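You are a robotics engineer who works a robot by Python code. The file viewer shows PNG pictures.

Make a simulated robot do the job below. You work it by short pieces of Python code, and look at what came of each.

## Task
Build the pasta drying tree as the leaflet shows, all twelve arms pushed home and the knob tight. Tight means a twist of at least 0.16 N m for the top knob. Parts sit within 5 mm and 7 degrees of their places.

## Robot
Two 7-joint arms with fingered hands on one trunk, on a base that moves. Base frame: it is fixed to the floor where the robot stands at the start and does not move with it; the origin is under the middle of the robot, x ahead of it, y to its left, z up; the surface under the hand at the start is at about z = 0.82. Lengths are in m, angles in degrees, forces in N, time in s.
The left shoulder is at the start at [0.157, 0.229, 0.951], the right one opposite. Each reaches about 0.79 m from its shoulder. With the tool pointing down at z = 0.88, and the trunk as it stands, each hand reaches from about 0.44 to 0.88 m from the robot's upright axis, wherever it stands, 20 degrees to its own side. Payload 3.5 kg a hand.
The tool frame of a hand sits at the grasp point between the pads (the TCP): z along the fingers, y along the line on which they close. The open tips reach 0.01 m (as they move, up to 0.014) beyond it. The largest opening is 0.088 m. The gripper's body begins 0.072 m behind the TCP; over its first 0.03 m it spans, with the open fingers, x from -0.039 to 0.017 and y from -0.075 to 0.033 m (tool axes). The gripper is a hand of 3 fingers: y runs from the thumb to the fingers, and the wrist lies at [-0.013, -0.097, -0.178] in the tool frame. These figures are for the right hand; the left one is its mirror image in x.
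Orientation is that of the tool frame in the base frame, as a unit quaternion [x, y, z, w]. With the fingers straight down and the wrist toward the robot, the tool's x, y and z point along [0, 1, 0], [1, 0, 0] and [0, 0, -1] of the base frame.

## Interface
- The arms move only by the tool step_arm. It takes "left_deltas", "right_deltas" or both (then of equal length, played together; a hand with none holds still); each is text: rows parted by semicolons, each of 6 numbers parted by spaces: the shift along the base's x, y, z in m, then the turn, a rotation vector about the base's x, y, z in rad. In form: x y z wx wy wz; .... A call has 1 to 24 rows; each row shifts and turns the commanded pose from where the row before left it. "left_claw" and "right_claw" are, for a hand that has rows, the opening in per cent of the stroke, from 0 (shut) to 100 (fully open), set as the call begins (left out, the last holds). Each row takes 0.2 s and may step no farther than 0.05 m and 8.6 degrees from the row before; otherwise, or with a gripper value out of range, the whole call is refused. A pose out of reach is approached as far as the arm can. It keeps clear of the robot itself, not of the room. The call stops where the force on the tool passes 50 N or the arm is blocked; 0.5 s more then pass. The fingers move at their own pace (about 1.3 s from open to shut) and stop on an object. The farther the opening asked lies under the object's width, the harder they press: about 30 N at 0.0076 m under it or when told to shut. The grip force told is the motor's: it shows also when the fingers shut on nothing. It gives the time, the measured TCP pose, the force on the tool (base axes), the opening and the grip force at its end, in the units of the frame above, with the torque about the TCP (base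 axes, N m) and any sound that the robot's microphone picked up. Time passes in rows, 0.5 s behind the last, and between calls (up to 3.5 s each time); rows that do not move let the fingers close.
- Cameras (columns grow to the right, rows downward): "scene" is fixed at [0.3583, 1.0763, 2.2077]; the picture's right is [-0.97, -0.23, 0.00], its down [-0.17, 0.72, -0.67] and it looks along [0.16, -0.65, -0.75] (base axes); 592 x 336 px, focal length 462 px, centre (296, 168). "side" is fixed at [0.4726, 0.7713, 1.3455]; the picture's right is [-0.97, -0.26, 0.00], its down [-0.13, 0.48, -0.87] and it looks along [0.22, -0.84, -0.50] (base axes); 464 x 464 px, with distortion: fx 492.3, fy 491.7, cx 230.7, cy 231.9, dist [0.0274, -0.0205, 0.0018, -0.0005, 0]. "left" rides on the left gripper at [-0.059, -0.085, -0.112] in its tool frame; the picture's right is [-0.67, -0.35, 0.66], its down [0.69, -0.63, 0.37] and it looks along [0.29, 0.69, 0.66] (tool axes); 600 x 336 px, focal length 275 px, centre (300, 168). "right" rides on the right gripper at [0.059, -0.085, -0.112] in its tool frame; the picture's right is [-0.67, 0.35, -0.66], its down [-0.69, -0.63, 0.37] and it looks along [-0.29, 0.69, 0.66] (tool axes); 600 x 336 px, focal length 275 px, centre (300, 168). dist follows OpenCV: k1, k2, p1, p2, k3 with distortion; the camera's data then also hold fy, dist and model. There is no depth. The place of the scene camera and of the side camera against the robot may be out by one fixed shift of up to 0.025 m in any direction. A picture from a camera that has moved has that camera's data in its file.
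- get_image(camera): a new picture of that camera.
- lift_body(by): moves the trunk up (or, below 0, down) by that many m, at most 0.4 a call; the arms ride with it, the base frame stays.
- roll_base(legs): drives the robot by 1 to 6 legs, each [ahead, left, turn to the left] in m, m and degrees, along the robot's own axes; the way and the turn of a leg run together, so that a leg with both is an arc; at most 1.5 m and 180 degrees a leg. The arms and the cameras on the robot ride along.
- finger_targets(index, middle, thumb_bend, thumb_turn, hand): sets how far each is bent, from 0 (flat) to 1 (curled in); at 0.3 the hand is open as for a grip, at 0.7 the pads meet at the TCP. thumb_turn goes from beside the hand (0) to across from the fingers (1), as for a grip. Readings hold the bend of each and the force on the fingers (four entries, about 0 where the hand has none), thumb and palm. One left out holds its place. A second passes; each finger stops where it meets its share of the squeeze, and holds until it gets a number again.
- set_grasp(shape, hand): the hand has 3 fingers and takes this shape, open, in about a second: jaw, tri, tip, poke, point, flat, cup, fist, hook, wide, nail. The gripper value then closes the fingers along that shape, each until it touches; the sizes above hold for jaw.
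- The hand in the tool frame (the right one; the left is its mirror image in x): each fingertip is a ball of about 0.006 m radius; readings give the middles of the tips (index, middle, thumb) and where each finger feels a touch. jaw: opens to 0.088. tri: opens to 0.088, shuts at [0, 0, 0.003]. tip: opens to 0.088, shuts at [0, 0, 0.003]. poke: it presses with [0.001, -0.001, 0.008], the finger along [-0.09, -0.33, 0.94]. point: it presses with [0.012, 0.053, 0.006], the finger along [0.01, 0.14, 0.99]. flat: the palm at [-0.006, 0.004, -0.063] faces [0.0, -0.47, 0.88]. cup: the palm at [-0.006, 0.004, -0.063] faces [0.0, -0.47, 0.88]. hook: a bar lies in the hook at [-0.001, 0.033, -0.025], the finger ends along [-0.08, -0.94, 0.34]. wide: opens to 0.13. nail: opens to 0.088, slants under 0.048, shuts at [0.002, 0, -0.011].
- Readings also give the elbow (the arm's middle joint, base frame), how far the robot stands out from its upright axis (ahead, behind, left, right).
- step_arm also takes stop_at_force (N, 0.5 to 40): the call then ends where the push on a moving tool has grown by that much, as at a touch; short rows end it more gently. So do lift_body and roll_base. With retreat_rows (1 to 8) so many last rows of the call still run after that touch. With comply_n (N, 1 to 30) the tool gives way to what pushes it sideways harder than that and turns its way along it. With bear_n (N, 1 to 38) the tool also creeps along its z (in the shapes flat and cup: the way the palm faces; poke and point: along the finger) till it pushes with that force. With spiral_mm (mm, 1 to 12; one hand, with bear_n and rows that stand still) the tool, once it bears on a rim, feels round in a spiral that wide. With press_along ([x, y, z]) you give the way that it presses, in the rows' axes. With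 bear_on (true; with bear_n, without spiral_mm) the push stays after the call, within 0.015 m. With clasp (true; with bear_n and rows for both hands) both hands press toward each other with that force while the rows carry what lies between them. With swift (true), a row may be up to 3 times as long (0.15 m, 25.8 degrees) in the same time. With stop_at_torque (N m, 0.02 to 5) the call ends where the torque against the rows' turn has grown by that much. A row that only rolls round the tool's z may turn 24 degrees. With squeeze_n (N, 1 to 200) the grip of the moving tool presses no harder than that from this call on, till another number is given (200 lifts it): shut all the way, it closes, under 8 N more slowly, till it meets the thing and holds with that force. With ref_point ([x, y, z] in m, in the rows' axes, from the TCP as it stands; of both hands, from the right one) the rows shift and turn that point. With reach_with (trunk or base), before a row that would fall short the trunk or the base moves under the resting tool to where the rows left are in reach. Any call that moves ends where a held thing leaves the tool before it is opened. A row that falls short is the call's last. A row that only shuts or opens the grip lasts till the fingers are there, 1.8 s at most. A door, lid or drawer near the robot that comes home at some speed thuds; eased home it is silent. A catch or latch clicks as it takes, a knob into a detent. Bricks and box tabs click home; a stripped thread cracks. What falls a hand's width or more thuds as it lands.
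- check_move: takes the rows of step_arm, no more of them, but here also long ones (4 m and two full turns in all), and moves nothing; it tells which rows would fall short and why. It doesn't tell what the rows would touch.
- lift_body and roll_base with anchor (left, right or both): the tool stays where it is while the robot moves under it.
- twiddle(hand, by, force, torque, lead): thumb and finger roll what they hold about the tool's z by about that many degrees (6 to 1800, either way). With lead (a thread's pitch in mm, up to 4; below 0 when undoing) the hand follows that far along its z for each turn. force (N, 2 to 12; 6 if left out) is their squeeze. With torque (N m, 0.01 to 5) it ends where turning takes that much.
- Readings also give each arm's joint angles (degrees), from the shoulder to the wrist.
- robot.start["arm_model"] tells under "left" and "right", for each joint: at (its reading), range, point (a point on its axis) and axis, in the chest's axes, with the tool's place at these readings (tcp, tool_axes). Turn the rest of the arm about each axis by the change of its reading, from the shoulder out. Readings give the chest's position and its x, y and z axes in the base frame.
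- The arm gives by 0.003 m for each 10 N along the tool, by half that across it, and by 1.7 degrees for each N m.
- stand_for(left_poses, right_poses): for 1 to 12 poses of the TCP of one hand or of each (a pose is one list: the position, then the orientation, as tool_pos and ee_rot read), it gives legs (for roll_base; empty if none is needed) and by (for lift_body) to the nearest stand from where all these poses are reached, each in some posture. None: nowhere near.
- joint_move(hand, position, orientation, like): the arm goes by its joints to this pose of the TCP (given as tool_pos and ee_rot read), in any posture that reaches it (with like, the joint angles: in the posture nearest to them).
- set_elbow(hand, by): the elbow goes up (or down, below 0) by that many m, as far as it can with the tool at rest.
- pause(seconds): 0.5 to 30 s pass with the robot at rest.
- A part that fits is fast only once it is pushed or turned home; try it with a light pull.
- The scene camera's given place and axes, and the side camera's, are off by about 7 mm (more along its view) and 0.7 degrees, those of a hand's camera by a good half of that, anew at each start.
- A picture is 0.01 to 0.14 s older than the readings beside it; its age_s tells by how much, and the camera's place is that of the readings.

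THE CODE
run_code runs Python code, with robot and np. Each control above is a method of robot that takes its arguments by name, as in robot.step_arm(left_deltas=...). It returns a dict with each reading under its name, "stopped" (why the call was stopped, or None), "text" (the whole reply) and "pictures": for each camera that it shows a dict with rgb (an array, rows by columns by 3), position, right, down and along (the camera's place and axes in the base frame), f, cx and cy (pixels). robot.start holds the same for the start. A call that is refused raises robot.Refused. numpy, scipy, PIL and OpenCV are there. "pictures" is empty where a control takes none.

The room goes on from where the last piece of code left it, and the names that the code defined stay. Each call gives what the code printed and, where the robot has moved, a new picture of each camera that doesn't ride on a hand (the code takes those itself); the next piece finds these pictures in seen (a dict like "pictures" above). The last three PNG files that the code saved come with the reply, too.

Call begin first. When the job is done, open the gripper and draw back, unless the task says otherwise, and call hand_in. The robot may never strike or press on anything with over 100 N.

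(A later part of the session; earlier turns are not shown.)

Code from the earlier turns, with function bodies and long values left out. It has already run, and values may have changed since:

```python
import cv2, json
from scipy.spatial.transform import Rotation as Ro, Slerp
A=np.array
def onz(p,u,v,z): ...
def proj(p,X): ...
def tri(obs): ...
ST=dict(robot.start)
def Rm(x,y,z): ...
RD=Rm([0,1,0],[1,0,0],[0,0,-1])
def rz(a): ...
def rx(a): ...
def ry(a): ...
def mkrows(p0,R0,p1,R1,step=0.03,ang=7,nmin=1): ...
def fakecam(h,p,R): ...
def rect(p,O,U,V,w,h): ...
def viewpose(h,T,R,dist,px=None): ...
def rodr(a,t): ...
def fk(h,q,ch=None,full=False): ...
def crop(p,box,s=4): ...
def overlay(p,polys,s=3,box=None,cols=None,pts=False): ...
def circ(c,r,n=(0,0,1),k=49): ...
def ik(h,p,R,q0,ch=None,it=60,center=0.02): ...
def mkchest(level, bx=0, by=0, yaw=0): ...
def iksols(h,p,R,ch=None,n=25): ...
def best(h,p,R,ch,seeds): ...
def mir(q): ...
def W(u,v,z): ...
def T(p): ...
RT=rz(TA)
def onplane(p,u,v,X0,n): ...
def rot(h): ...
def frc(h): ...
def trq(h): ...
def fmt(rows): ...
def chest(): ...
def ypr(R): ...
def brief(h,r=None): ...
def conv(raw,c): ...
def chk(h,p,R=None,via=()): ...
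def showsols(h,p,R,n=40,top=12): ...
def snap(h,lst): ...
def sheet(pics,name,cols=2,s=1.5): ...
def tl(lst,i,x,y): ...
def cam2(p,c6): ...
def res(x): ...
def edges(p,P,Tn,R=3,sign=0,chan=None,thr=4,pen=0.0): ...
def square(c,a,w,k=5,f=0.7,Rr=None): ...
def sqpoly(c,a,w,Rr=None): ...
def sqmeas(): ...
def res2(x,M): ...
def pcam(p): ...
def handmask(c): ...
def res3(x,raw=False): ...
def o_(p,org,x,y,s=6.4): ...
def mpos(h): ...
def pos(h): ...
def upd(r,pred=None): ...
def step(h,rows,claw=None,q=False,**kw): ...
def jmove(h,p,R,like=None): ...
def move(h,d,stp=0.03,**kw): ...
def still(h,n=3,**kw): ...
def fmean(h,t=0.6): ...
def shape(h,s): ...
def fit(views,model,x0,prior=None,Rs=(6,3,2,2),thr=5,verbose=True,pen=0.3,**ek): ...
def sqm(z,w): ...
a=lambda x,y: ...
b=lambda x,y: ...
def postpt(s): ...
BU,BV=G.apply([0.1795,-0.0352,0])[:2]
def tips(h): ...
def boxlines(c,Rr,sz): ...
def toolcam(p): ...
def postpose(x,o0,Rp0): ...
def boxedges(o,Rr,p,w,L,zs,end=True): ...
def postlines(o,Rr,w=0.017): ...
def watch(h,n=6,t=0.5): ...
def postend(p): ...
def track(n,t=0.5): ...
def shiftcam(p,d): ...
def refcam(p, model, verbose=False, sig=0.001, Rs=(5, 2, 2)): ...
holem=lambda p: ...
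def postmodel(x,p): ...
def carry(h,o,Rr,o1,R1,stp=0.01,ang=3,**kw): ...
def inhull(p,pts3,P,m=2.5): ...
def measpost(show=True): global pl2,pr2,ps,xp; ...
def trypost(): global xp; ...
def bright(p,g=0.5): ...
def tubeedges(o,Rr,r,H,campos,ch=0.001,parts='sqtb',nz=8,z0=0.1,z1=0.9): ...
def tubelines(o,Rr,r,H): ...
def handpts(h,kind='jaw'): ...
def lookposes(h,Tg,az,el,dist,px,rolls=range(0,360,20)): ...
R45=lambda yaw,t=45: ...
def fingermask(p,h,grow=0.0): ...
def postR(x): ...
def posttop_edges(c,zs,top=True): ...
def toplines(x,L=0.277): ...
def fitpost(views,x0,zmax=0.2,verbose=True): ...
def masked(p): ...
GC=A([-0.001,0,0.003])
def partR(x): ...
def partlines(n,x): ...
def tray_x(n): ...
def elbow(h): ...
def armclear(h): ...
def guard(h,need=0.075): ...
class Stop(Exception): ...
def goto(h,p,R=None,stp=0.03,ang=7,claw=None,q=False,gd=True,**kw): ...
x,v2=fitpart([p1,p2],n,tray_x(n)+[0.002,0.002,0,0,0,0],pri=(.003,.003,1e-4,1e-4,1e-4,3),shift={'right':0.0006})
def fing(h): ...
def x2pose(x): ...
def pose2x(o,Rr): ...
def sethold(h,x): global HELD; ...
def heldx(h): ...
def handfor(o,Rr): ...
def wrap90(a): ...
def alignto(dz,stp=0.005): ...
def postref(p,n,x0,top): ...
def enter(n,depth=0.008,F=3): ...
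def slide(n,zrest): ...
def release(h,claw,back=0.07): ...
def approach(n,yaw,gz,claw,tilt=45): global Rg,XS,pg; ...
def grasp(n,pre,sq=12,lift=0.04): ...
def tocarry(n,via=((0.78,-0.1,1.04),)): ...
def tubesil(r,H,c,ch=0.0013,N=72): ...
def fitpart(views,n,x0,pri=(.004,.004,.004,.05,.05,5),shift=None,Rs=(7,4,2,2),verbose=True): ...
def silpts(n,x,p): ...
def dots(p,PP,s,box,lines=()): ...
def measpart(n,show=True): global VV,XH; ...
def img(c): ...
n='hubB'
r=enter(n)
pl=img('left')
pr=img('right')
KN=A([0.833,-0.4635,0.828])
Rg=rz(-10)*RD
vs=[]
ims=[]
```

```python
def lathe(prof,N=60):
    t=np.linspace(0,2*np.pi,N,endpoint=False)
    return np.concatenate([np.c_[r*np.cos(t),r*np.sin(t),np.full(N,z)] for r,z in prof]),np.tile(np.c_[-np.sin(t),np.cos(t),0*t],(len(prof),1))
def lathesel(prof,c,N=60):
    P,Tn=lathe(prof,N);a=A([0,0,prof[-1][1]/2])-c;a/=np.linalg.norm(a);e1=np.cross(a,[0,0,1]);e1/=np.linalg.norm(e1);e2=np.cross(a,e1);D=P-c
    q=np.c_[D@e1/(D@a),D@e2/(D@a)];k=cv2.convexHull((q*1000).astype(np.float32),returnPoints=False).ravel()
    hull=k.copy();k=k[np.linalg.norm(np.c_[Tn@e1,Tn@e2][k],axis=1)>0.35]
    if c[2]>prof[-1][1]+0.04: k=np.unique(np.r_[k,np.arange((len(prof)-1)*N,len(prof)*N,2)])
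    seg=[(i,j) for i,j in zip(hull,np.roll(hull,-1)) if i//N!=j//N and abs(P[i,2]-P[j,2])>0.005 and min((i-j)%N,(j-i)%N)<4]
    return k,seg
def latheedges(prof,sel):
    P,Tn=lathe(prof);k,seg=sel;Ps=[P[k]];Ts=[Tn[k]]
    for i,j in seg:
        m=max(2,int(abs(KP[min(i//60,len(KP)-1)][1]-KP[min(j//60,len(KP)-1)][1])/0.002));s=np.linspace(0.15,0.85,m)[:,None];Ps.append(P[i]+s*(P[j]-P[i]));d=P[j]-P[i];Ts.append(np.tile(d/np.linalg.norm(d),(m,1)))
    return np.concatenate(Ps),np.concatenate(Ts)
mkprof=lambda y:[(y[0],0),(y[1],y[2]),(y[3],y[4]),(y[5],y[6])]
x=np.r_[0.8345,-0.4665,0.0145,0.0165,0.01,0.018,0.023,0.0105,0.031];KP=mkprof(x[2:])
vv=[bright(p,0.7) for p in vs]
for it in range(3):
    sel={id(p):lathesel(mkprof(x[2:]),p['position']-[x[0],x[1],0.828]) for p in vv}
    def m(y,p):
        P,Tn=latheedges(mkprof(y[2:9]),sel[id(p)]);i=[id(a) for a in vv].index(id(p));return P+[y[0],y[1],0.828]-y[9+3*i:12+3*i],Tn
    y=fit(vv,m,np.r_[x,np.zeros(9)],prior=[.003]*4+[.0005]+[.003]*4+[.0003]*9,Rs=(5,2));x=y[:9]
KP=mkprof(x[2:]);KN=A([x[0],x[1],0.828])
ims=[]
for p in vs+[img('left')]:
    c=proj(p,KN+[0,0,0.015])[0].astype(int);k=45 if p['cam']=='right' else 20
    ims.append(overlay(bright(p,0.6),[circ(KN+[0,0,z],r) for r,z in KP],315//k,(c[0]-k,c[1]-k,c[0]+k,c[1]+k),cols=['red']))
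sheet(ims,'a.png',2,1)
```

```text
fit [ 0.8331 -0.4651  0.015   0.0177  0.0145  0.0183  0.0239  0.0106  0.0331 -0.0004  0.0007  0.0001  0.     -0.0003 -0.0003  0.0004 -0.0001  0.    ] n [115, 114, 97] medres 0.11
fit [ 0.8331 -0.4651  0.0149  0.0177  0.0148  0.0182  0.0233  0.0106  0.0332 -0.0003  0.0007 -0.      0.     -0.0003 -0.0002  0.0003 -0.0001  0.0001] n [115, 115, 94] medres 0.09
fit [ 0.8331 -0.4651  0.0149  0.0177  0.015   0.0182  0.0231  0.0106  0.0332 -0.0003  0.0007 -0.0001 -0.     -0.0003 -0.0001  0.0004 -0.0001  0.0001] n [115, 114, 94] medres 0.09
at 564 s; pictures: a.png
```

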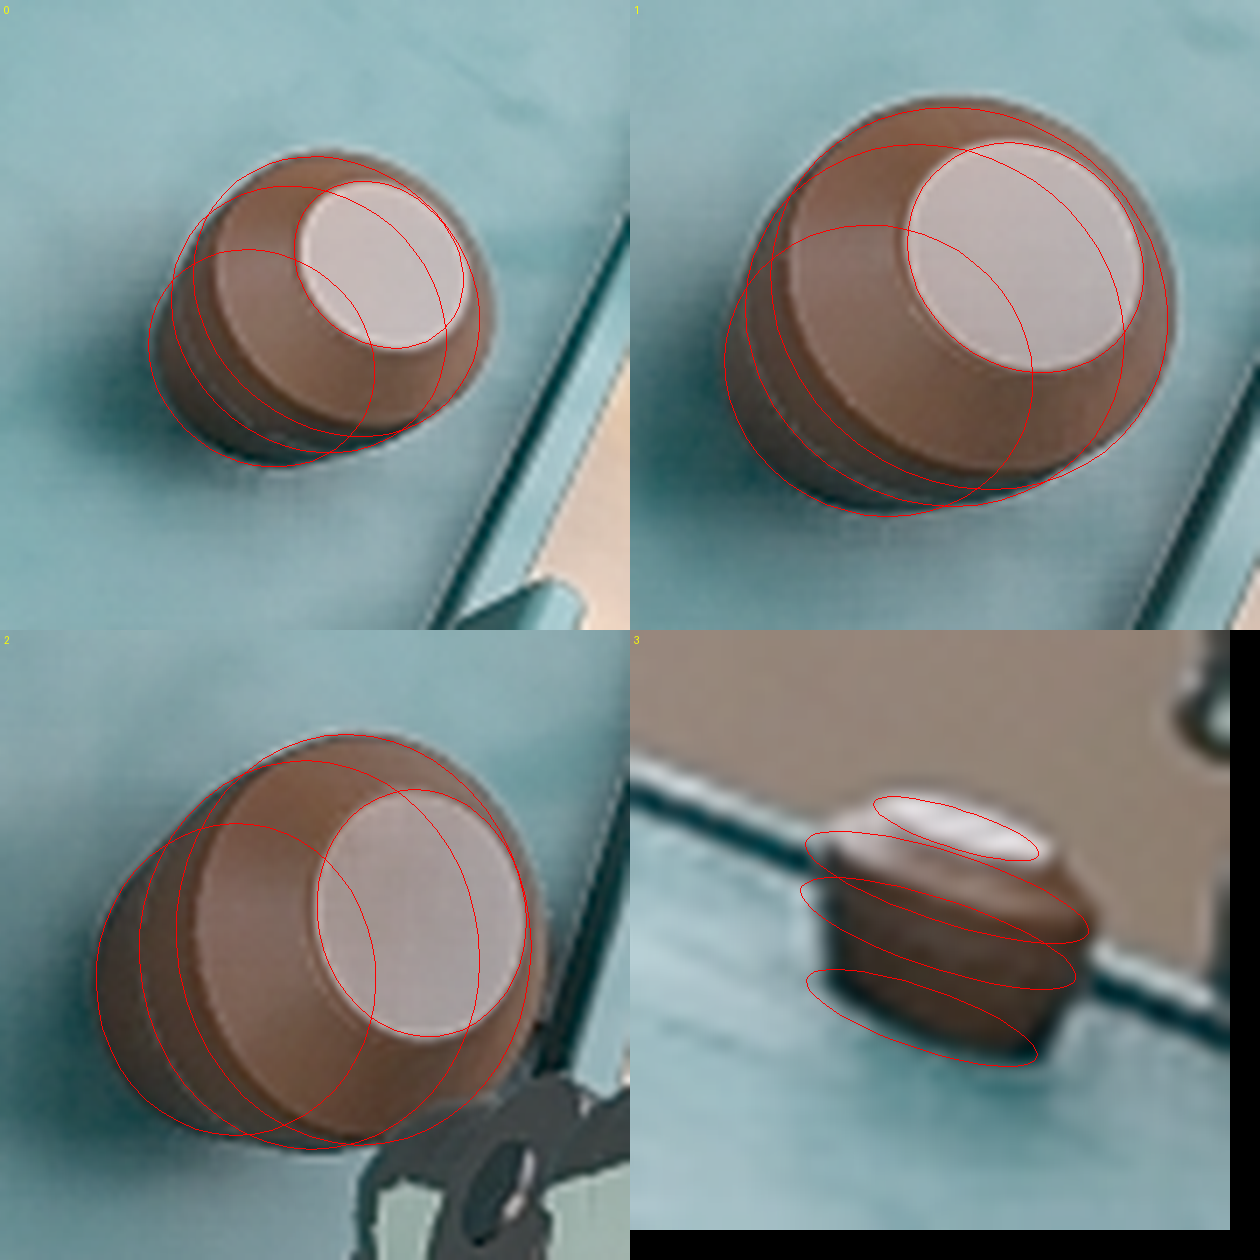

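```python
mkprof=lambda y:[(y[0],0),(y[1],y[2]),(y[3],y[4])]
x=np.r_[KN[:2],0.015,0.0177,0.026,0.0106,0.033];KP=mkprof(x[2:])
for it in range(3):
    sel={id(p):lathesel(mkprof(x[2:]),p['position']-[x[0],x[1],0.828]) for p in vv}
    def m(y,p):
        P,Tn=latheedges(mkprof(y[2:7]),sel[id(p)]);i=[id(a) for a in vv].index(id(p));return P+[y[0],y[1],0.828]-y[7+3*i:10+3*i],Tn
    y=fit(vv,m,np.r_[x,np.zeros(9)],prior=[.003]*7+[.0003]*9,Rs=(4,2));x=y[:7]
KP=mkprof(x[2:]);KN=A([x[0],x[1],0.828])
def fitknob(views,x0,pri=(.003,.003,.003,.1,.1),shift=None,Rs=(8,4,2)):
    x=np.r_[A(x0,float)[:5],np.zeros(3*len(views))];idx={id(p):i for i,p in enumerate(views)}
    pr_=list(pri)+sum([[(shift or {}).get(p['cam'],1e-5)]*3 for p in views],[])
    for RR in(Rs[:2],Rs[1:]):
        loc=[latheedges(KP,lathesel(KP,partR(np.r_[x[:5],0]).inv().apply(p['position']-x[:3]))) for p in views]
        def m(x,p):
            i=idx[id(p)];P,Tn=loc[i];Rr=Ro.from_rotvec([x[3],x[4],0]);return x[:3]+Rr.apply(P)-x[5+3*i:8+3*i],Rr.apply(Tn)
        x=fit(views,m,x,prior=pr_,Rs=RR,verbose=False)
    print('knob foot',x[:3],'tilt',np.degrees(x[3:5]).round(2),'cam shifts',(x[5:]*1000).round(1))
    return np.r_[x[:5],0],[shiftcam(p,x[5+3*i:8+3*i]) for i,p in enumerate(views)]
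def knoblines(x): return [x[:3]+partR(x).apply(circ([0,0,z],r)) for r,z in KP]
pg=KN+[0,0,0.016]-Rg.apply(GC)
goto('right',pg,Rg,stp=0.006,stop_at_force=3)
still('right',2,claw=48,q=True);still('right',1,claw=0,squeeze_n=6,q=True);still('right',3,claw=0,squeeze_n=12);fing('right')
sethold('right',np.r_[KN,0,0,0])
goto('right',pos('right')+[0,0,0.04],stp=0.008,q=True);upd(robot.pause(seconds=1));fing('right')
p=bright(img('right'),0.7);x,_=fitknob([p],heldx('right'),pri=(.002,.002,.001,.05,.05));sethold('right',x)
overlay(p,knoblines(x),5,(210,140,370,290),cols=['red']).save('a.png')
```

```text
fit [ 0.8338 -0.4655  0.0156  0.0187  0.0223  0.0107  0.032  -0.0005  0.0005  0.0001 -0.     -0.0005 -0.0003  0.0005  0.     -0.0001] n [117, 115, 100] medres 0.18
fit [ 0.8335 -0.4653  0.0154  0.0187  0.0215  0.0107  0.0324 -0.0004  0.0006  0.0001 -0.     -0.0004 -0.0001  0.0005 -0.     -0.    ] n [117, 116, 99] medres 0.13
fit [ 0.8334 -0.4652  0.0152  0.0187  0.0215  0.0106  0.0327 -0.0004  0.0006 -0.     -0.     -0.0004  0.      0.0005 -0.0001 -0.0001] n [117, 115, 105] medres 0.11
right t=566 pos [ 0.8333 -0.4644  0.8468] ypr [-10.2  -0.1   0.2] F [-0.1  0.2  0.1] T [-0.03 -0.02 -0.01] open 0.0530 grip 0.1 q [88, 87, -78, 81, 96, -53, 46] | stops so far: 1
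   elbow [ 0.447 -0.498  1.074] clear 0.124
right t=569 pos [ 0.833  -0.4645  0.8466] ypr [-10.2  -0.1   0.2] F [-0.  -0.4 -0.2] T [-0.    0.01  0.02] open 0.0286 grip 11.8 q [88, 87, -78, 81, 96, -53, 46] | stops so far: 1
  tips [[0.0056, 0.0188, 0.0032], [-0.0086, 0.019, 0.0029], [-0.0004, -0.0223, 0.0023]] F [7.3, 4.8, 11.3, 0.1] touch [[0.0041, 0.017, 0.003], [-0.0079, 0.015, 0.0032], [-0.0002, -0.0177, 0.0021]]
  tips [[0.0055, 0.0202, 0.0036], [-0.0086, 0.019, 0.0029], [-0.0004, -0.0223, 0.0023]] F [7.4, 5.0, 11.3, 0.0] touch [[0.0036, 0.0165, 0.0034], [-0.0081, 0.0146, 0.0027], [-0.0006, -0.0179, 0.0022]]
knob foot [ 0.8337 -0.4665  0.8678] tilt [-2.54  1.15] cam shifts [0. 0. 0.]
at 572 s; pictures: scene, side, a.png
```

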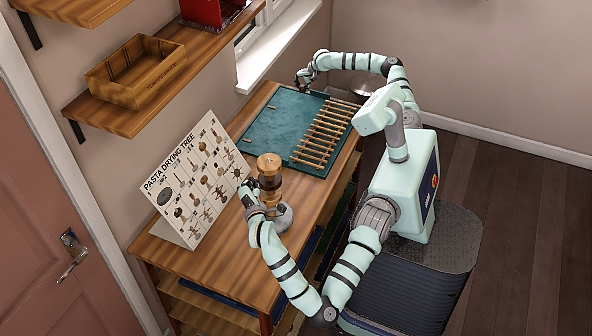

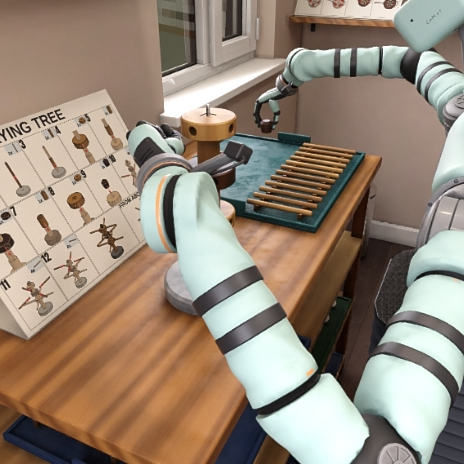

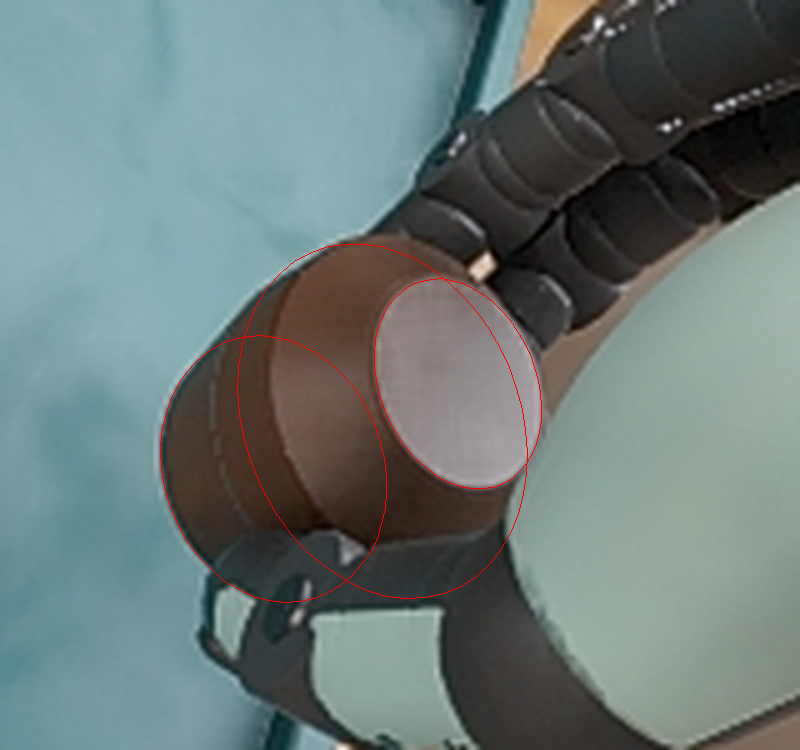

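```python
ST0=A([0.654,0.218,1.14])
for yaw in(90,70,50): print(yaw,chk('right',ST0+[0,0,0.025],rz(-10)*RD,[((0.75,-0.3,1.0),rz(0)*RD),((0.70,0.0,1.19),rz(yaw*0.6)*RD),(ST0+[0,0,0.05],rz(yaw)*RD),(ST0+[0,0,0.025],rz(yaw)*RD),(ST0+[0,0,0.025],rz(yaw/2)*RD)]))
goto('right',(0.78,-0.35,0.99),RD,stp=0.02,q=True);goto('right',(0.70,0.0,1.19),rz(35)*RD,stp=0.02)
vs=[]
for p_,yaw in[((0.68,0.15,1.2),50),((0.70,0.18,1.195),70)]:
    goto('right',p_,rz(yaw)*RD,stp=0.02);vs.append(img('right'))
pl=img('left');pl.pop('mask')
XHB,v2=fitpart([pl]+vs,'hubB',[0.654,0.218,1.099,0,0,-5.5],shift={'right':0.0007})
sheet([dots(q,silpts('hubB',XHB,q),2,(0,0,600,336)) for q in v2],'a.png',2,0.8)
```

```text
90 right hand would fall short: row 7, 8, 9, 12, 13 (row 7: the arm would meet the robot's body; short by 0.035 m and 6.0 degrees; no clear posture reaches the last pose from here; it does with the base 0.071 m ahead and 0.071 to the left; it does with the tool turned by [28.0, -10.0, 0.0] degrees about the base axes; with reach_with the robot looks for a place from which the rows are in reach)
70 right hand would fall short: row 11, 12 (row 11: the arm would meet the robot's body; short by 0.0 m and 12.0 degrees; no clear posture reaches the last pose from here; it does with the base 0.071 m ahead and 0.071 to the left; it does with the tool turned by [28.0, -10.0, 0.0] degrees about the base axes; with reach_with the robot looks for a place from which the rows are in reach)
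50 right hand would fall short: row 10, 11 (row 10: the arm would meet the robot's body; short by 0.0 m and 15.0 degrees; no clear posture reaches the last pose from here; it does with the base 0.071 m ahead and 0.071 to the left; it does with the tool turned by [28.0, -10.0, 0.0] degrees about the base axes; with reach_with the robot looks for a place from which the rows are in reach)
right t=581 pos [0.7011 0.0014 1.1894] ypr [34.9 -0.2 -0. ] F [ 1.1  0.7 -0.3] T [ 0.04 -0.02  0.  ] open 0.0284 grip 12.1 q [138, 49, -65, 81, 133, -103, 67] | stops so far: 1
   elbow [ 0.532 -0.3    1.232] clear 0.207
right t=584 pos [0.6796 0.1499 1.1987] ypr [50.   0.   0.1] F [-0.3 -0.2 -0.8] T [-0.    0.02  0.05] open 0.0284 grip 11.8 q [142, 23, -61, 55, 132, -101, 53] | stops so far: 1
   elbow [ 0.531 -0.165  1.231] clear 0.209
right t=585 pos [0.6978 0.1742 1.1971] ypr [66.4  0.1 -0. ] F [-0.7  0.3 -0.5] T [-0.02 -0.02  0.01] open 0.0284 grip 12.2 q [142, 12, -54, 32, 134, -104, 27] | right hand out of reach, approached as far as the arm can: row 3 (row 3: the arm would meet the robot's body; short by 0.006 m and 3.0 degrees) / stops so far: 1
Traceback (most recent call last):
  File "code87", line 7, in <module>
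    goto('right',p_,rz(yaw)*RD,stp=0.02);vs.append(img('right'))
    ~~~~^^^^^^^^^^^^^^^^^^^^^^^^^^^^^^^^
  File "code58", line 24, in goto
    if 'short' in r['text'] or 'leant' in r['text']: brief(h,r);raise Stop('short/leant')
                                                                ^^^^^^^^^^^^^^^^^^^^^^^^^
Stop: short/leant
at 585 s; pictures: scene, side
```

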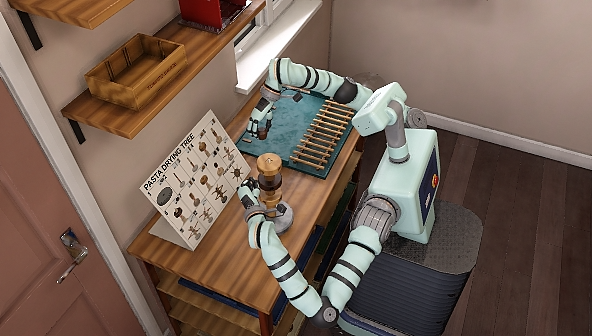

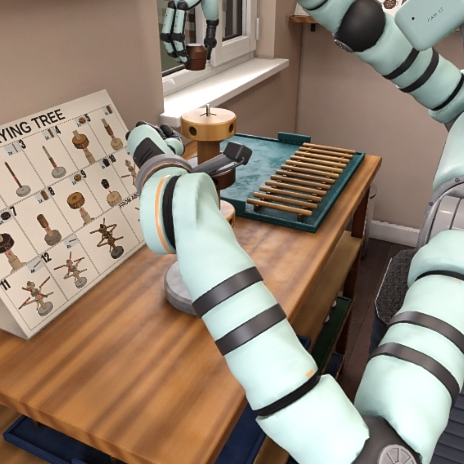

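```python
goto('right',(0.68,0.10,1.195),rz(40)*RD,stp=0.02)
def P7(p,R): return list(map(float,np.r_[RT.apply(p),(RT*R).as_quat()]))
for yaws in[(60,30,0),(80,40,0),(50,20)]:
    print(robot.stand_for(right_poses=[P7(ST0+[0,0,dz],rz(y)*RD) for y in yaws for dz in(0.0,0.04)])['text'])
sR=[[130,30,-60,70,120,-100,60]]
for bv in(0,0.06,0.12):
  for lev in(0.12,0.2,0.28):
    ch=mkchest(lev,BU,bv);print(bv,lev,[(y,)+(lambda r:(round(r[0]),None if r[1] is None else r[1].round().astype(int).tolist()[:4]))(best('right',ST0+[0,0,0.025],rz(y)*RD,ch,sR)) for y in(80,40,0)])
```

```text
right t=587 pos [0.6795 0.0998 1.1948] ypr [40.4 -0.1 -0.1] F [-1.3 -0.  -0.2] T [0.   0.03 0.  ] open 0.0272 grip 11.7 q [144, 34, -68, 69, 133, -99, 64] | stops so far: 1
   elbow [ 0.528 -0.22   1.245] clear 0.210
legs: [[0.075, 0.075, 0.0]]
by: 0.1
legs: [[0.075, 0.075, 0.0]]
by: 0.1
legs: [[0.075, 0.075, 0.0]]
by: 0.1
0 0.12 [(80, 30, [138, 7, -43, 37]), (40, 27, [143, 11, -58, 50]), (0, 15, [155, -1, -71, 30])]
0 0.2 [(80, 30, [119, 7, -49, 49]), (40, 35, [127, 12, -65, 61]), (0, 25, [139, 2, -78, 47])]
0 0.28 [(80, 28, [105, 5, -54, 51]), (40, 32, [113, 9, -70, 64]), (0, 23, [126, 0, -83, 52])]
0.06 0.12 [(80, 31, [131, 19, -45, 58]), (40, 31, [139, 24, -59, 69]), (0, 19, [151, 17, -74, 59])]
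0.06 0.2 [(80, 39, [113, 19, -50, 66]), (40, 47, [123, 24, -64, 77]), (0, 34, [136, 17, -79, 69])]
0.06 0.28 [(80, 40, [100, 17, -55, 68]), (40, 44, [109, 21, -69, 80]), (0, 37, [124, 14, -84, 73])]
0.12 0.12 [(80, 26, [126, 30, -45, 71]), (40, 35, [135, 35, -58, 81]), (0, 20, [150, 30, -75, 75])]
0.12 0.2 [(80, 35, [109, 29, -49, 78]), (40, 50, [119, 34, -63, 89]), (0, 35, [135, 29, -80, 84])]
0.12 0.28 [(80, 44, [95, 27, -53, 79]), (40, 52, [105, 32, -68, 92]), (0, 48, [122, 25, -85, 87])]
at 587 s; pictures: scene, side
```

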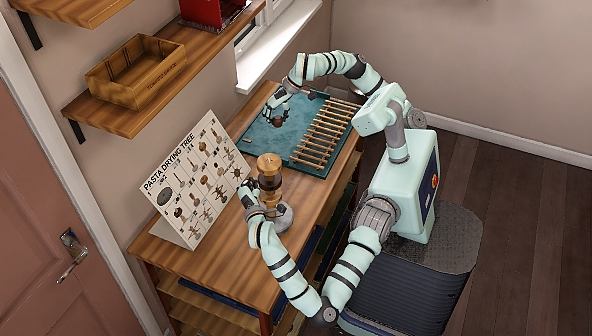

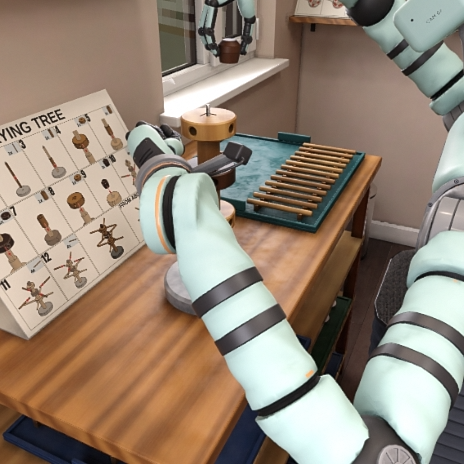

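```python
r=robot.lift_body(by=0.1,anchor='both');upd(r,{'left':None,'right':None});brief('left',r);brief('right')
r=robot.roll_base(legs=[[0,0.09,0]],anchor='both');upd(r,{'left':None,'right':None});brief('left',r);brief('right');fing('right')
print(ST['robot x, y, heading'],ST['trunk travel left (down, up)'],elbow('left'),elbow('right'))
for yaw in(90,70,50): print(yaw,chk('right',ST0+[0,0,0.025],rz(-10)*RD,[(ST0+[0,0,0.05],rz(yaw)*RD),(ST0+[0,0,0.025],rz(yaw)*RD),(ST0+[0,0,0.025],rz(yaw/2)*RD)]))
```

```text
left t=589 pos [0.6676 0.3012 1.1012] ypr [  0.2 -31.2 -64.6] F [ 0.8 -0.4  0. ] T [ 0.03 -0.   -0.04] open 0.0803 grip 0.0 q [13, 53, 20, 111, 127, -53, 21] | stops so far: 1
right t=589 pos [0.6793 0.1    1.193 ] ypr [40.4  0.1 -0.1] F [ 0.6 -0.5 -1.1] T [-0.01 -0.   -0.01] open 0.0272 grip 11.6 q [124, 34, -73, 80, 119, -83, 62]
left t=592 pos [0.6672 0.2992 1.1026] ypr [  0.2 -31.2 -64.6] F [ 0.9 -0.1 -0.6] T [-0.04  0.01  0.02] open 0.0803 grip 0.2 q [17, 55, 7, 122, 104, -37, 36] | stops so far: 1
right t=592 pos [0.6795 0.0977 1.1939] ypr [40.4 -0.1 -0.1] F [ 0.4  0.1 -0.3] T [ 0.01  0.03 -0.03] open 0.0266 grip 12.1 q [120, 49, -71, 93, 121, -84, 59]
  tips [[0.0047, 0.0192, 0.003], [-0.0097, 0.0194, 0.0039], [-0.0004, -0.0227, 0.0032]] F [7.8, 4.2, 11.3, 0.1] touch [[0.0041, 0.0168, 0.0031], [-0.0079, 0.0142, 0.0034], [0.0, -0.018, 0.0028]]
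[0.1983, 0.0564, -10.7] [-0.218, 0.237] [0.3194 0.5722 0.9721] [ 0.5089 -0.237   1.3032]
90 every row is in reach
70 every row is in reach
50 every row is in reach
at 592 s; pictures: scene, side
```

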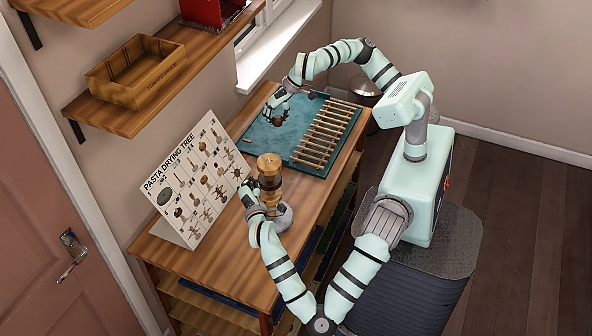

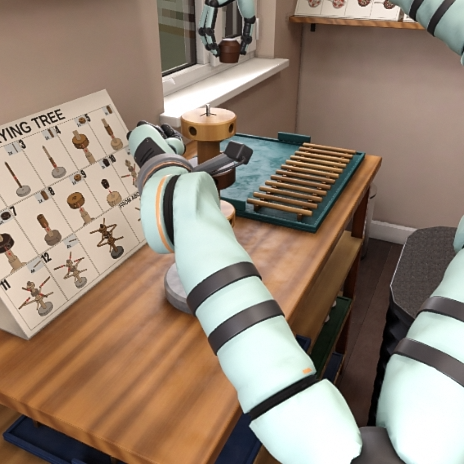

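```python
goto('right',(0.665,0.19,1.19),rz(70)*RD,stp=0.02,q=True)
pt,Rt=handfor(ST0+[0,0,0.012],rz(heldx('right')[5]));goto('right',pt,Rt,stp=0.008);upd(robot.pause(seconds=0.5))
pl=img('left');pl.pop('mask');pr=img('right')
x0=heldx('right')
def maskout(p,pts,m=3):
    q=dict(p);mk=p['mask'].copy() if 'mask' in p else np.ones((336,600),np.uint8);hull=cv2.convexHull(proj(p,pts).astype(np.int32));cv2.fillConvexPoly(mk,hull,0);cv2.polylines(mk,[hull],True,0,2*m);q['mask']=mk;return q
XHB,v2=fitpart([pl,maskout(pr,np.concatenate(knoblines(x0)))],'hubB',[0.654,0.218,1.099,0,0,-5.5],shift={'right':0.0007})
pr['position']=v2[1]['position']
sheet([overlay(bright(pl,0.7),knoblines(x0)+partlines('hubB',XHB),5,(360,80,540,260),cols=['red']),overlay(bright(pr,0.7),knoblines(x0)+partlines('hubB',XHB),5,(160,156,340,336),cols=['red'])],'a.png',2,1)
crop(bright(pl,0.7),(400,100,490,190),10).save('b.png')
```

```text
right t=595 pos [0.6534 0.2181 1.1707] ypr [70.2 -0.6  2.7] F [-0.7 -0.4  1. ] T [0.01 0.01 0.01] open 0.0269 grip 12.2 q [114, 29, -62, 76, 126, -81, 30] | stops so far: 1
   elbow [ 0.545 -0.14   1.261] clear 0.301
hubB foot [0.6533 0.2162 1.1   ] tilt [0.83 0.17] yaw -5.66 cam shifts [ 0.   0.  -0.  -1.1 -2.8  2.7]
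at 595 s; pictures: scene, side, a.png, b.png
```

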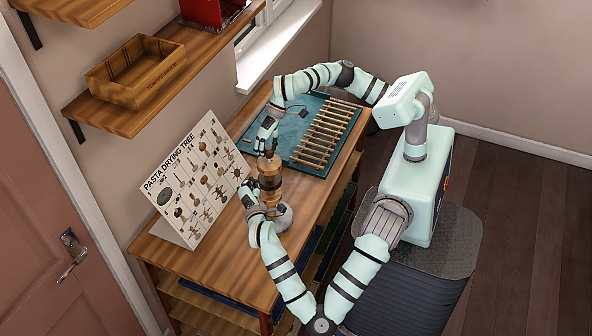

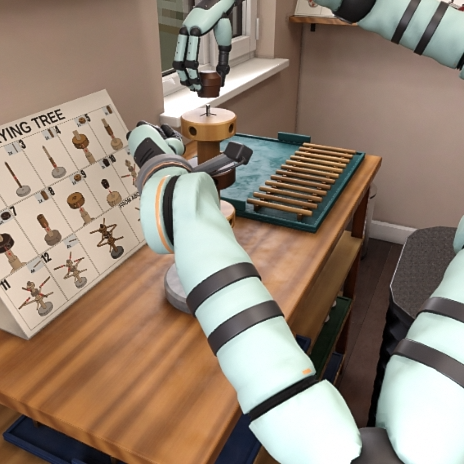

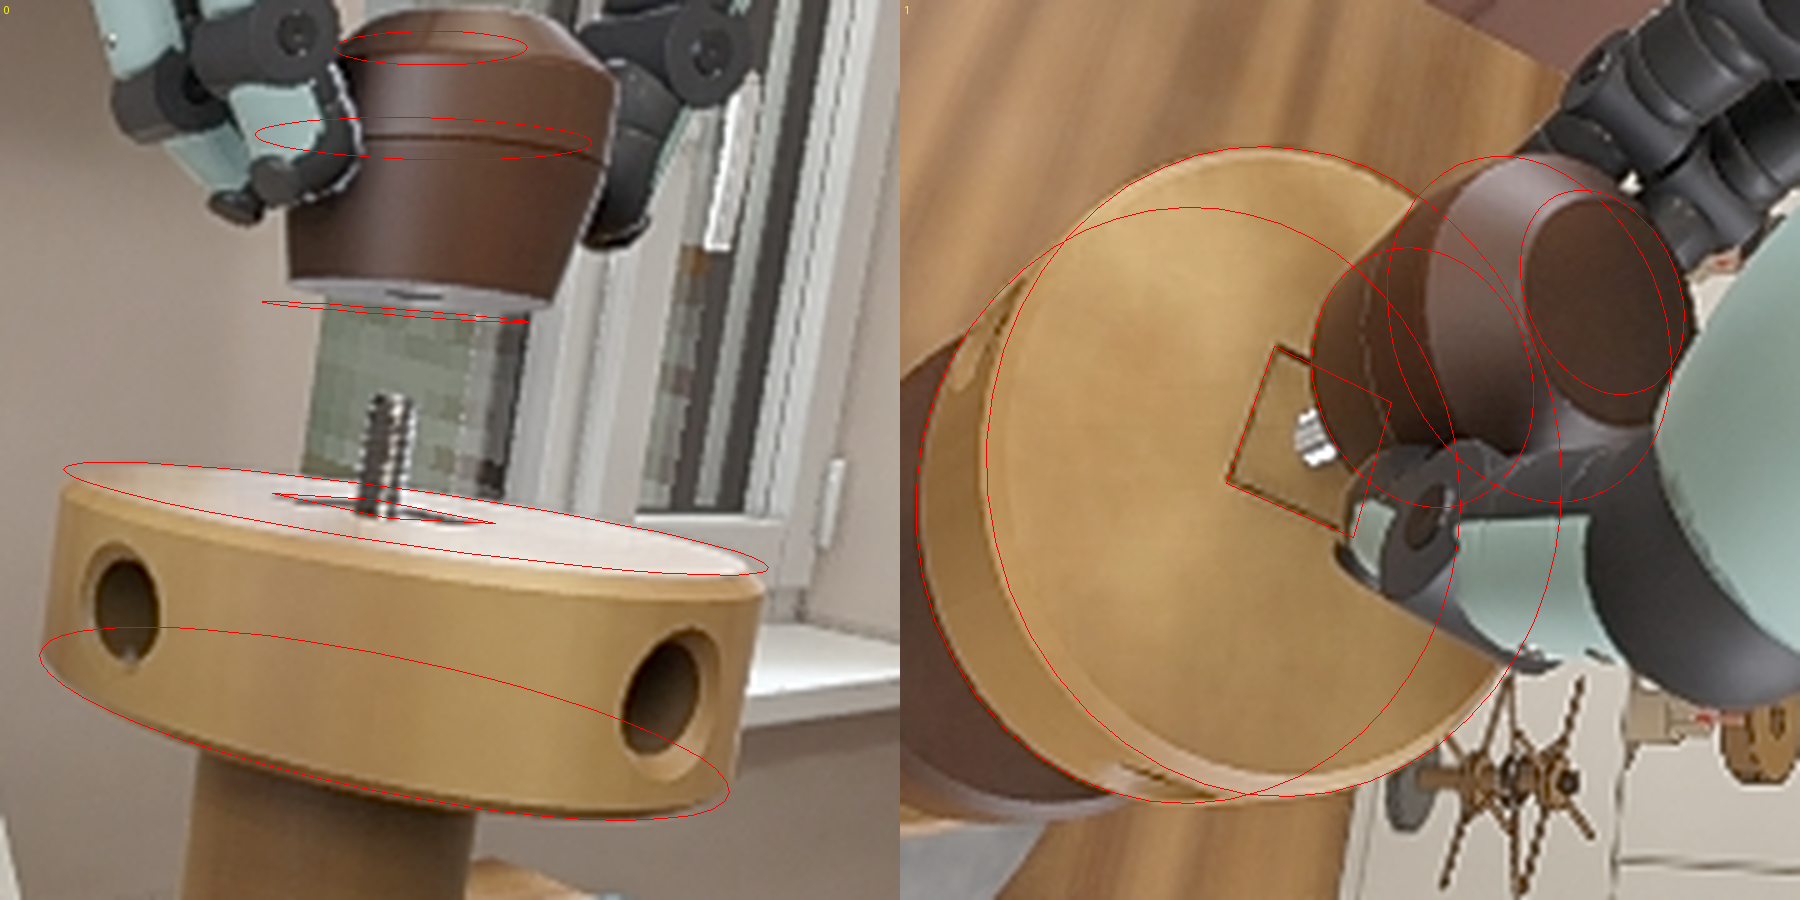

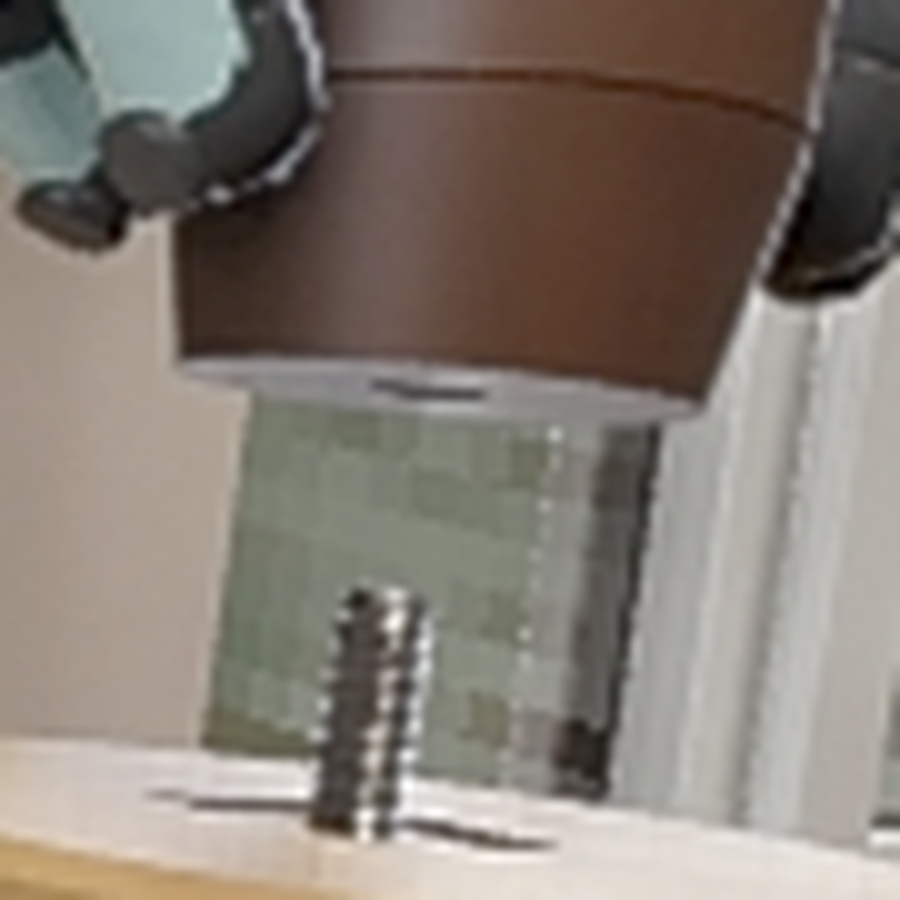

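```python
def tipmask(p,h):
    m=np.ones((336,600),np.uint8);P0,R0_=p['tool'][h]
    for t in p['tips'][h]:
        for dz,dy,r in((0,0,0.008),(-0.007,0.002,0.009),(-0.015,0.006,0.01)):
            X=P0+R0_.apply(A(t)+[0,dy*np.sign(t[1]),dz])
            if np.linalg.norm(X-p['position'])<np.linalg.norm(P0-p['position'])+0.003:
                q=proj(p,X)[0];cv2.circle(m,(int(q[0]),int(q[1])),int(275*r/((X-p['position'])@p['along']))+2,0,-1)
    return m
pl['mask']=tipmask(pl,'right');vv=[bright(pl,0.7),bright(pr,0.7)]
mkprof=lambda y:[(y[0],0),(y[1],0.016),(y[1],y[2]),(y[3],y[4])]
x=np.r_[x0[:3]+[-0.002,-0.002,0.0015],0.07,0.02,0.015,0.0178,0.026,0.0105,0.032];KP=mkprof(x[5:])
for it in range(4):
    sel={id(p):lathesel(mkprof(x[5:]),Ro.from_rotvec([x[3],x[4],0]).inv().apply(p['position']-x[:3])) for p in vv}
    def m(y,p):
        P,Tn=latheedges(mkprof(y[5:]),sel[id(p)]);Rr=Ro.from_rotvec([y[3],y[4],0]);return y[:3]+Rr.apply(P),Rr.apply(Tn)
    x=fit(vv,m,x,prior=[.003]*3+[.1,.1]+[.001]*5,Rs=(6,3) if it<2 else (2,2))
KP=mkprof(x[5:]);XK=np.r_[x[:5],0];print(np.degrees(x[3:5]))
def studtip(): return XHB[:3]+partR(XHB).apply([0,0,0.026+0.0145])
def showknob(pl,pr):
    L_=knoblines(XK)+[circ(studtip(),0.003),XK[:3]+partR(XK).apply(circ([0,0,0],0.003))]
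    sheet([overlay(bright(pl,0.7),L_,6,(375,80,515,220),cols=['red']),overlay(bright(pr,0.7),L_,6,(200,156,340,296),cols=['red'])],'a.png',2,1)
showknob(pl,pr);print((XK[:3]-studtip())*1000)
```

```text
fit [ 0.6526  0.2162  1.155  -0.0163 -0.032   0.0155  0.0173  0.0249  0.0102  0.0318] n [64, 32] medres 0.24
fit [ 0.6524  0.2162  1.1554  0.0073 -0.0122  0.0156  0.0177  0.0257  0.0104  0.0312] n [63, 31] medres 0.26
fit [ 0.6525  0.2163  1.155  -0.0146 -0.0313  0.0155  0.0172  0.0258  0.0103  0.0317] n [65, 32] medres 0.18
fit [ 0.6524  0.2163  1.1551 -0.0113 -0.0254  0.0155  0.0173  0.0255  0.0104  0.0315] n [63, 32] medres 0.16
[-0.6454 -1.4528]
[-0.98    0.6047 14.6039]
at 595 s; pictures: a.png
```

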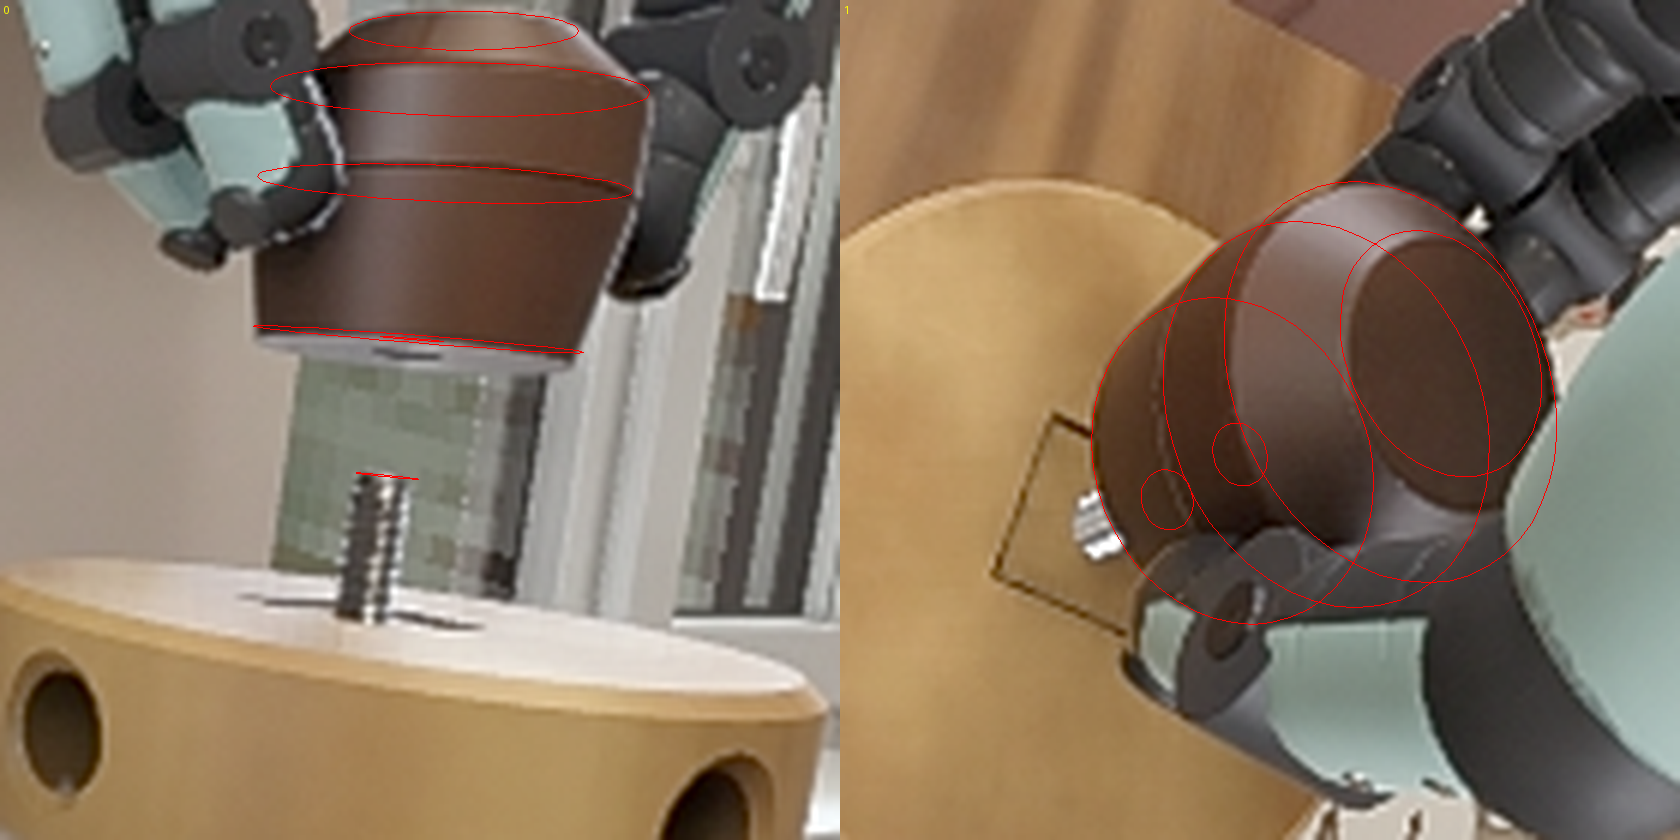

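```python
def knobsel(prof,c):
    k,seg=lathesel(prof,c)
    if c[2]<-0.008:
        P,Tn=lathe(prof);a=c/np.linalg.norm(c);kk=[i for i in range(60) if abs(Tn[i]@a)<0.85];k=np.unique(np.r_[k,kk]).astype(int)
    return k,seg
x=np.r_[XK[:3]+[-0.0006,0.0008,-0.0012],XK[3]+0.063,XK[4]+0.044,0.015,0.0175,0.026,0.0104,0.0325];KP=mkprof(x[5:])
for it in range(3):
    sel={id(p):knobsel(mkprof(x[5:]),Ro.from_rotvec([x[3],x[4],0]).inv().apply(p['position']-x[:3])) for p in vv}
    x=fit(vv,m,x,prior=[.003]*3+[.1,.1]+[.001]*5,Rs=(2,2),thr=3)
KP=mkprof(x[5:]);XK=np.r_[x[:5],0];print(np.degrees(x[3:5]))
showknob(pl,pr);print((XK[:3]-studtip())*1000)
```

```text
fit [0.6521 0.2171 1.1534 0.0557 0.0292 0.0147 0.0178 0.0276 0.0108 0.0328] n [82, 33] medres 0.15
fit [0.6521 0.2171 1.1534 0.0558 0.0295 0.0147 0.0178 0.0277 0.0109 0.0328] n [80, 34] medres 0.15
fit [0.6521 0.2171 1.1534 0.056  0.0293 0.0147 0.0178 0.0274 0.0108 0.0328] n [80, 34] medres 0.14
[3.21   1.6799]
[-1.3664  1.4473 12.9259]
at 595 s; pictures: a.png
```

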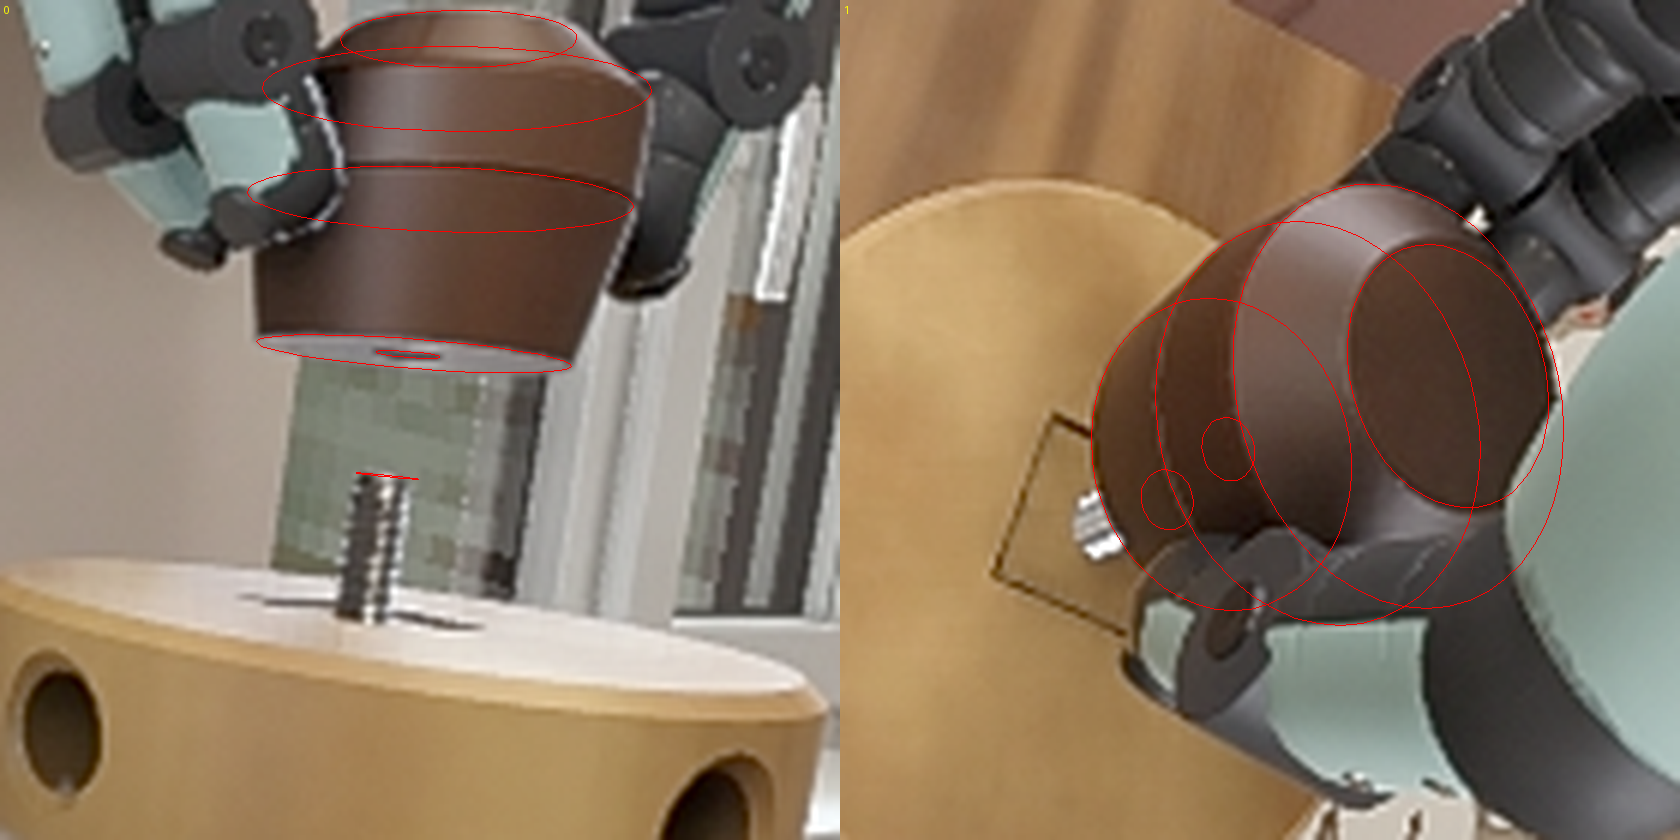

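```python
KP=[(0.0147,0),(0.0178,0.016),(0.0178,0.0265),(0.0108,0.0328)]
STUD=studtip()+0.0006*A([0.82,0.57,0]);SOFF=STUD-studtip()
def studtip(): return XHB[:3]+partR(XHB).apply([0,0,0.026+0.0145])+SOFF
def measknob():
    global XK,XHB
    pl=img('left');pl.pop('mask');pr=img('right');x0=heldx('right');kp=np.concatenate(knoblines(x0))
    XHB,v2=fitpart([maskout(pl,kp),maskout(pr,kp)],'hubB',XHB,pri=(.002,.002,.001,.01,.01,1),shift={'right':0.001},verbose=False,Rs=(6,3,2))
    pr['position']=v2[1]['position'];pl['mask']=tipmask(pl,'right');vv=[bright(pl,0.7),bright(pr,0.7)]
    x=x0[:5].copy();x[:3]+=KOFF
    for Rs in((5,3),(2,2)):
        loc={id(p):latheedges(KP,knobsel(KP,Ro.from_rotvec([x[3],x[4],0]).inv().apply(p['position']-x[:3]))) for p in vv}
        def m(y,p):
            P,Tn=loc[id(p)];Rr=Ro.from_rotvec([y[3],y[4],0]);return y[:3]+Rr.apply(P),Rr.apply(Tn)
        x=fit(vv,m,x,prior=[.002]*3+[.02,.02],Rs=Rs,thr=3,verbose=False)
    XK=np.r_[x,x0[5]];sethold('right',XK);print('knob-stud mm',((XK[:3]-studtip())*1000).round(2),'tilt',np.degrees(x[3:5]).round(2),'hub',XHB[:3],np.degrees(XHB[3:5]).round(2));showknob(pl,pr)
KOFF=np.zeros(3);XK[5]=heldx('right')[5];sethold('right',XK)
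carry('right',XK[:3],partR(XK),studtip()+[0,0,0.004],rz(XK[5]),stp=0.003,ang=1.5)
measknob()
```

```text
right t=596 pos [0.6547 0.218  1.1617] ypr [70.1  1.8  0.6] F [-0.9  0.   0.8] T [-0.01  0.01 -0.01] open 0.0269 grip 11.6 q [115, 28, -63, 76, 126, -83, 30] | stops so far: 1
knob-stud mm [-0.27 -0.01  3.76] tilt [0.28 0.55] hub [0.6532 0.2163 1.1002] [1.02 0.55]
at 597 s; pictures: scene, side, a.png
```

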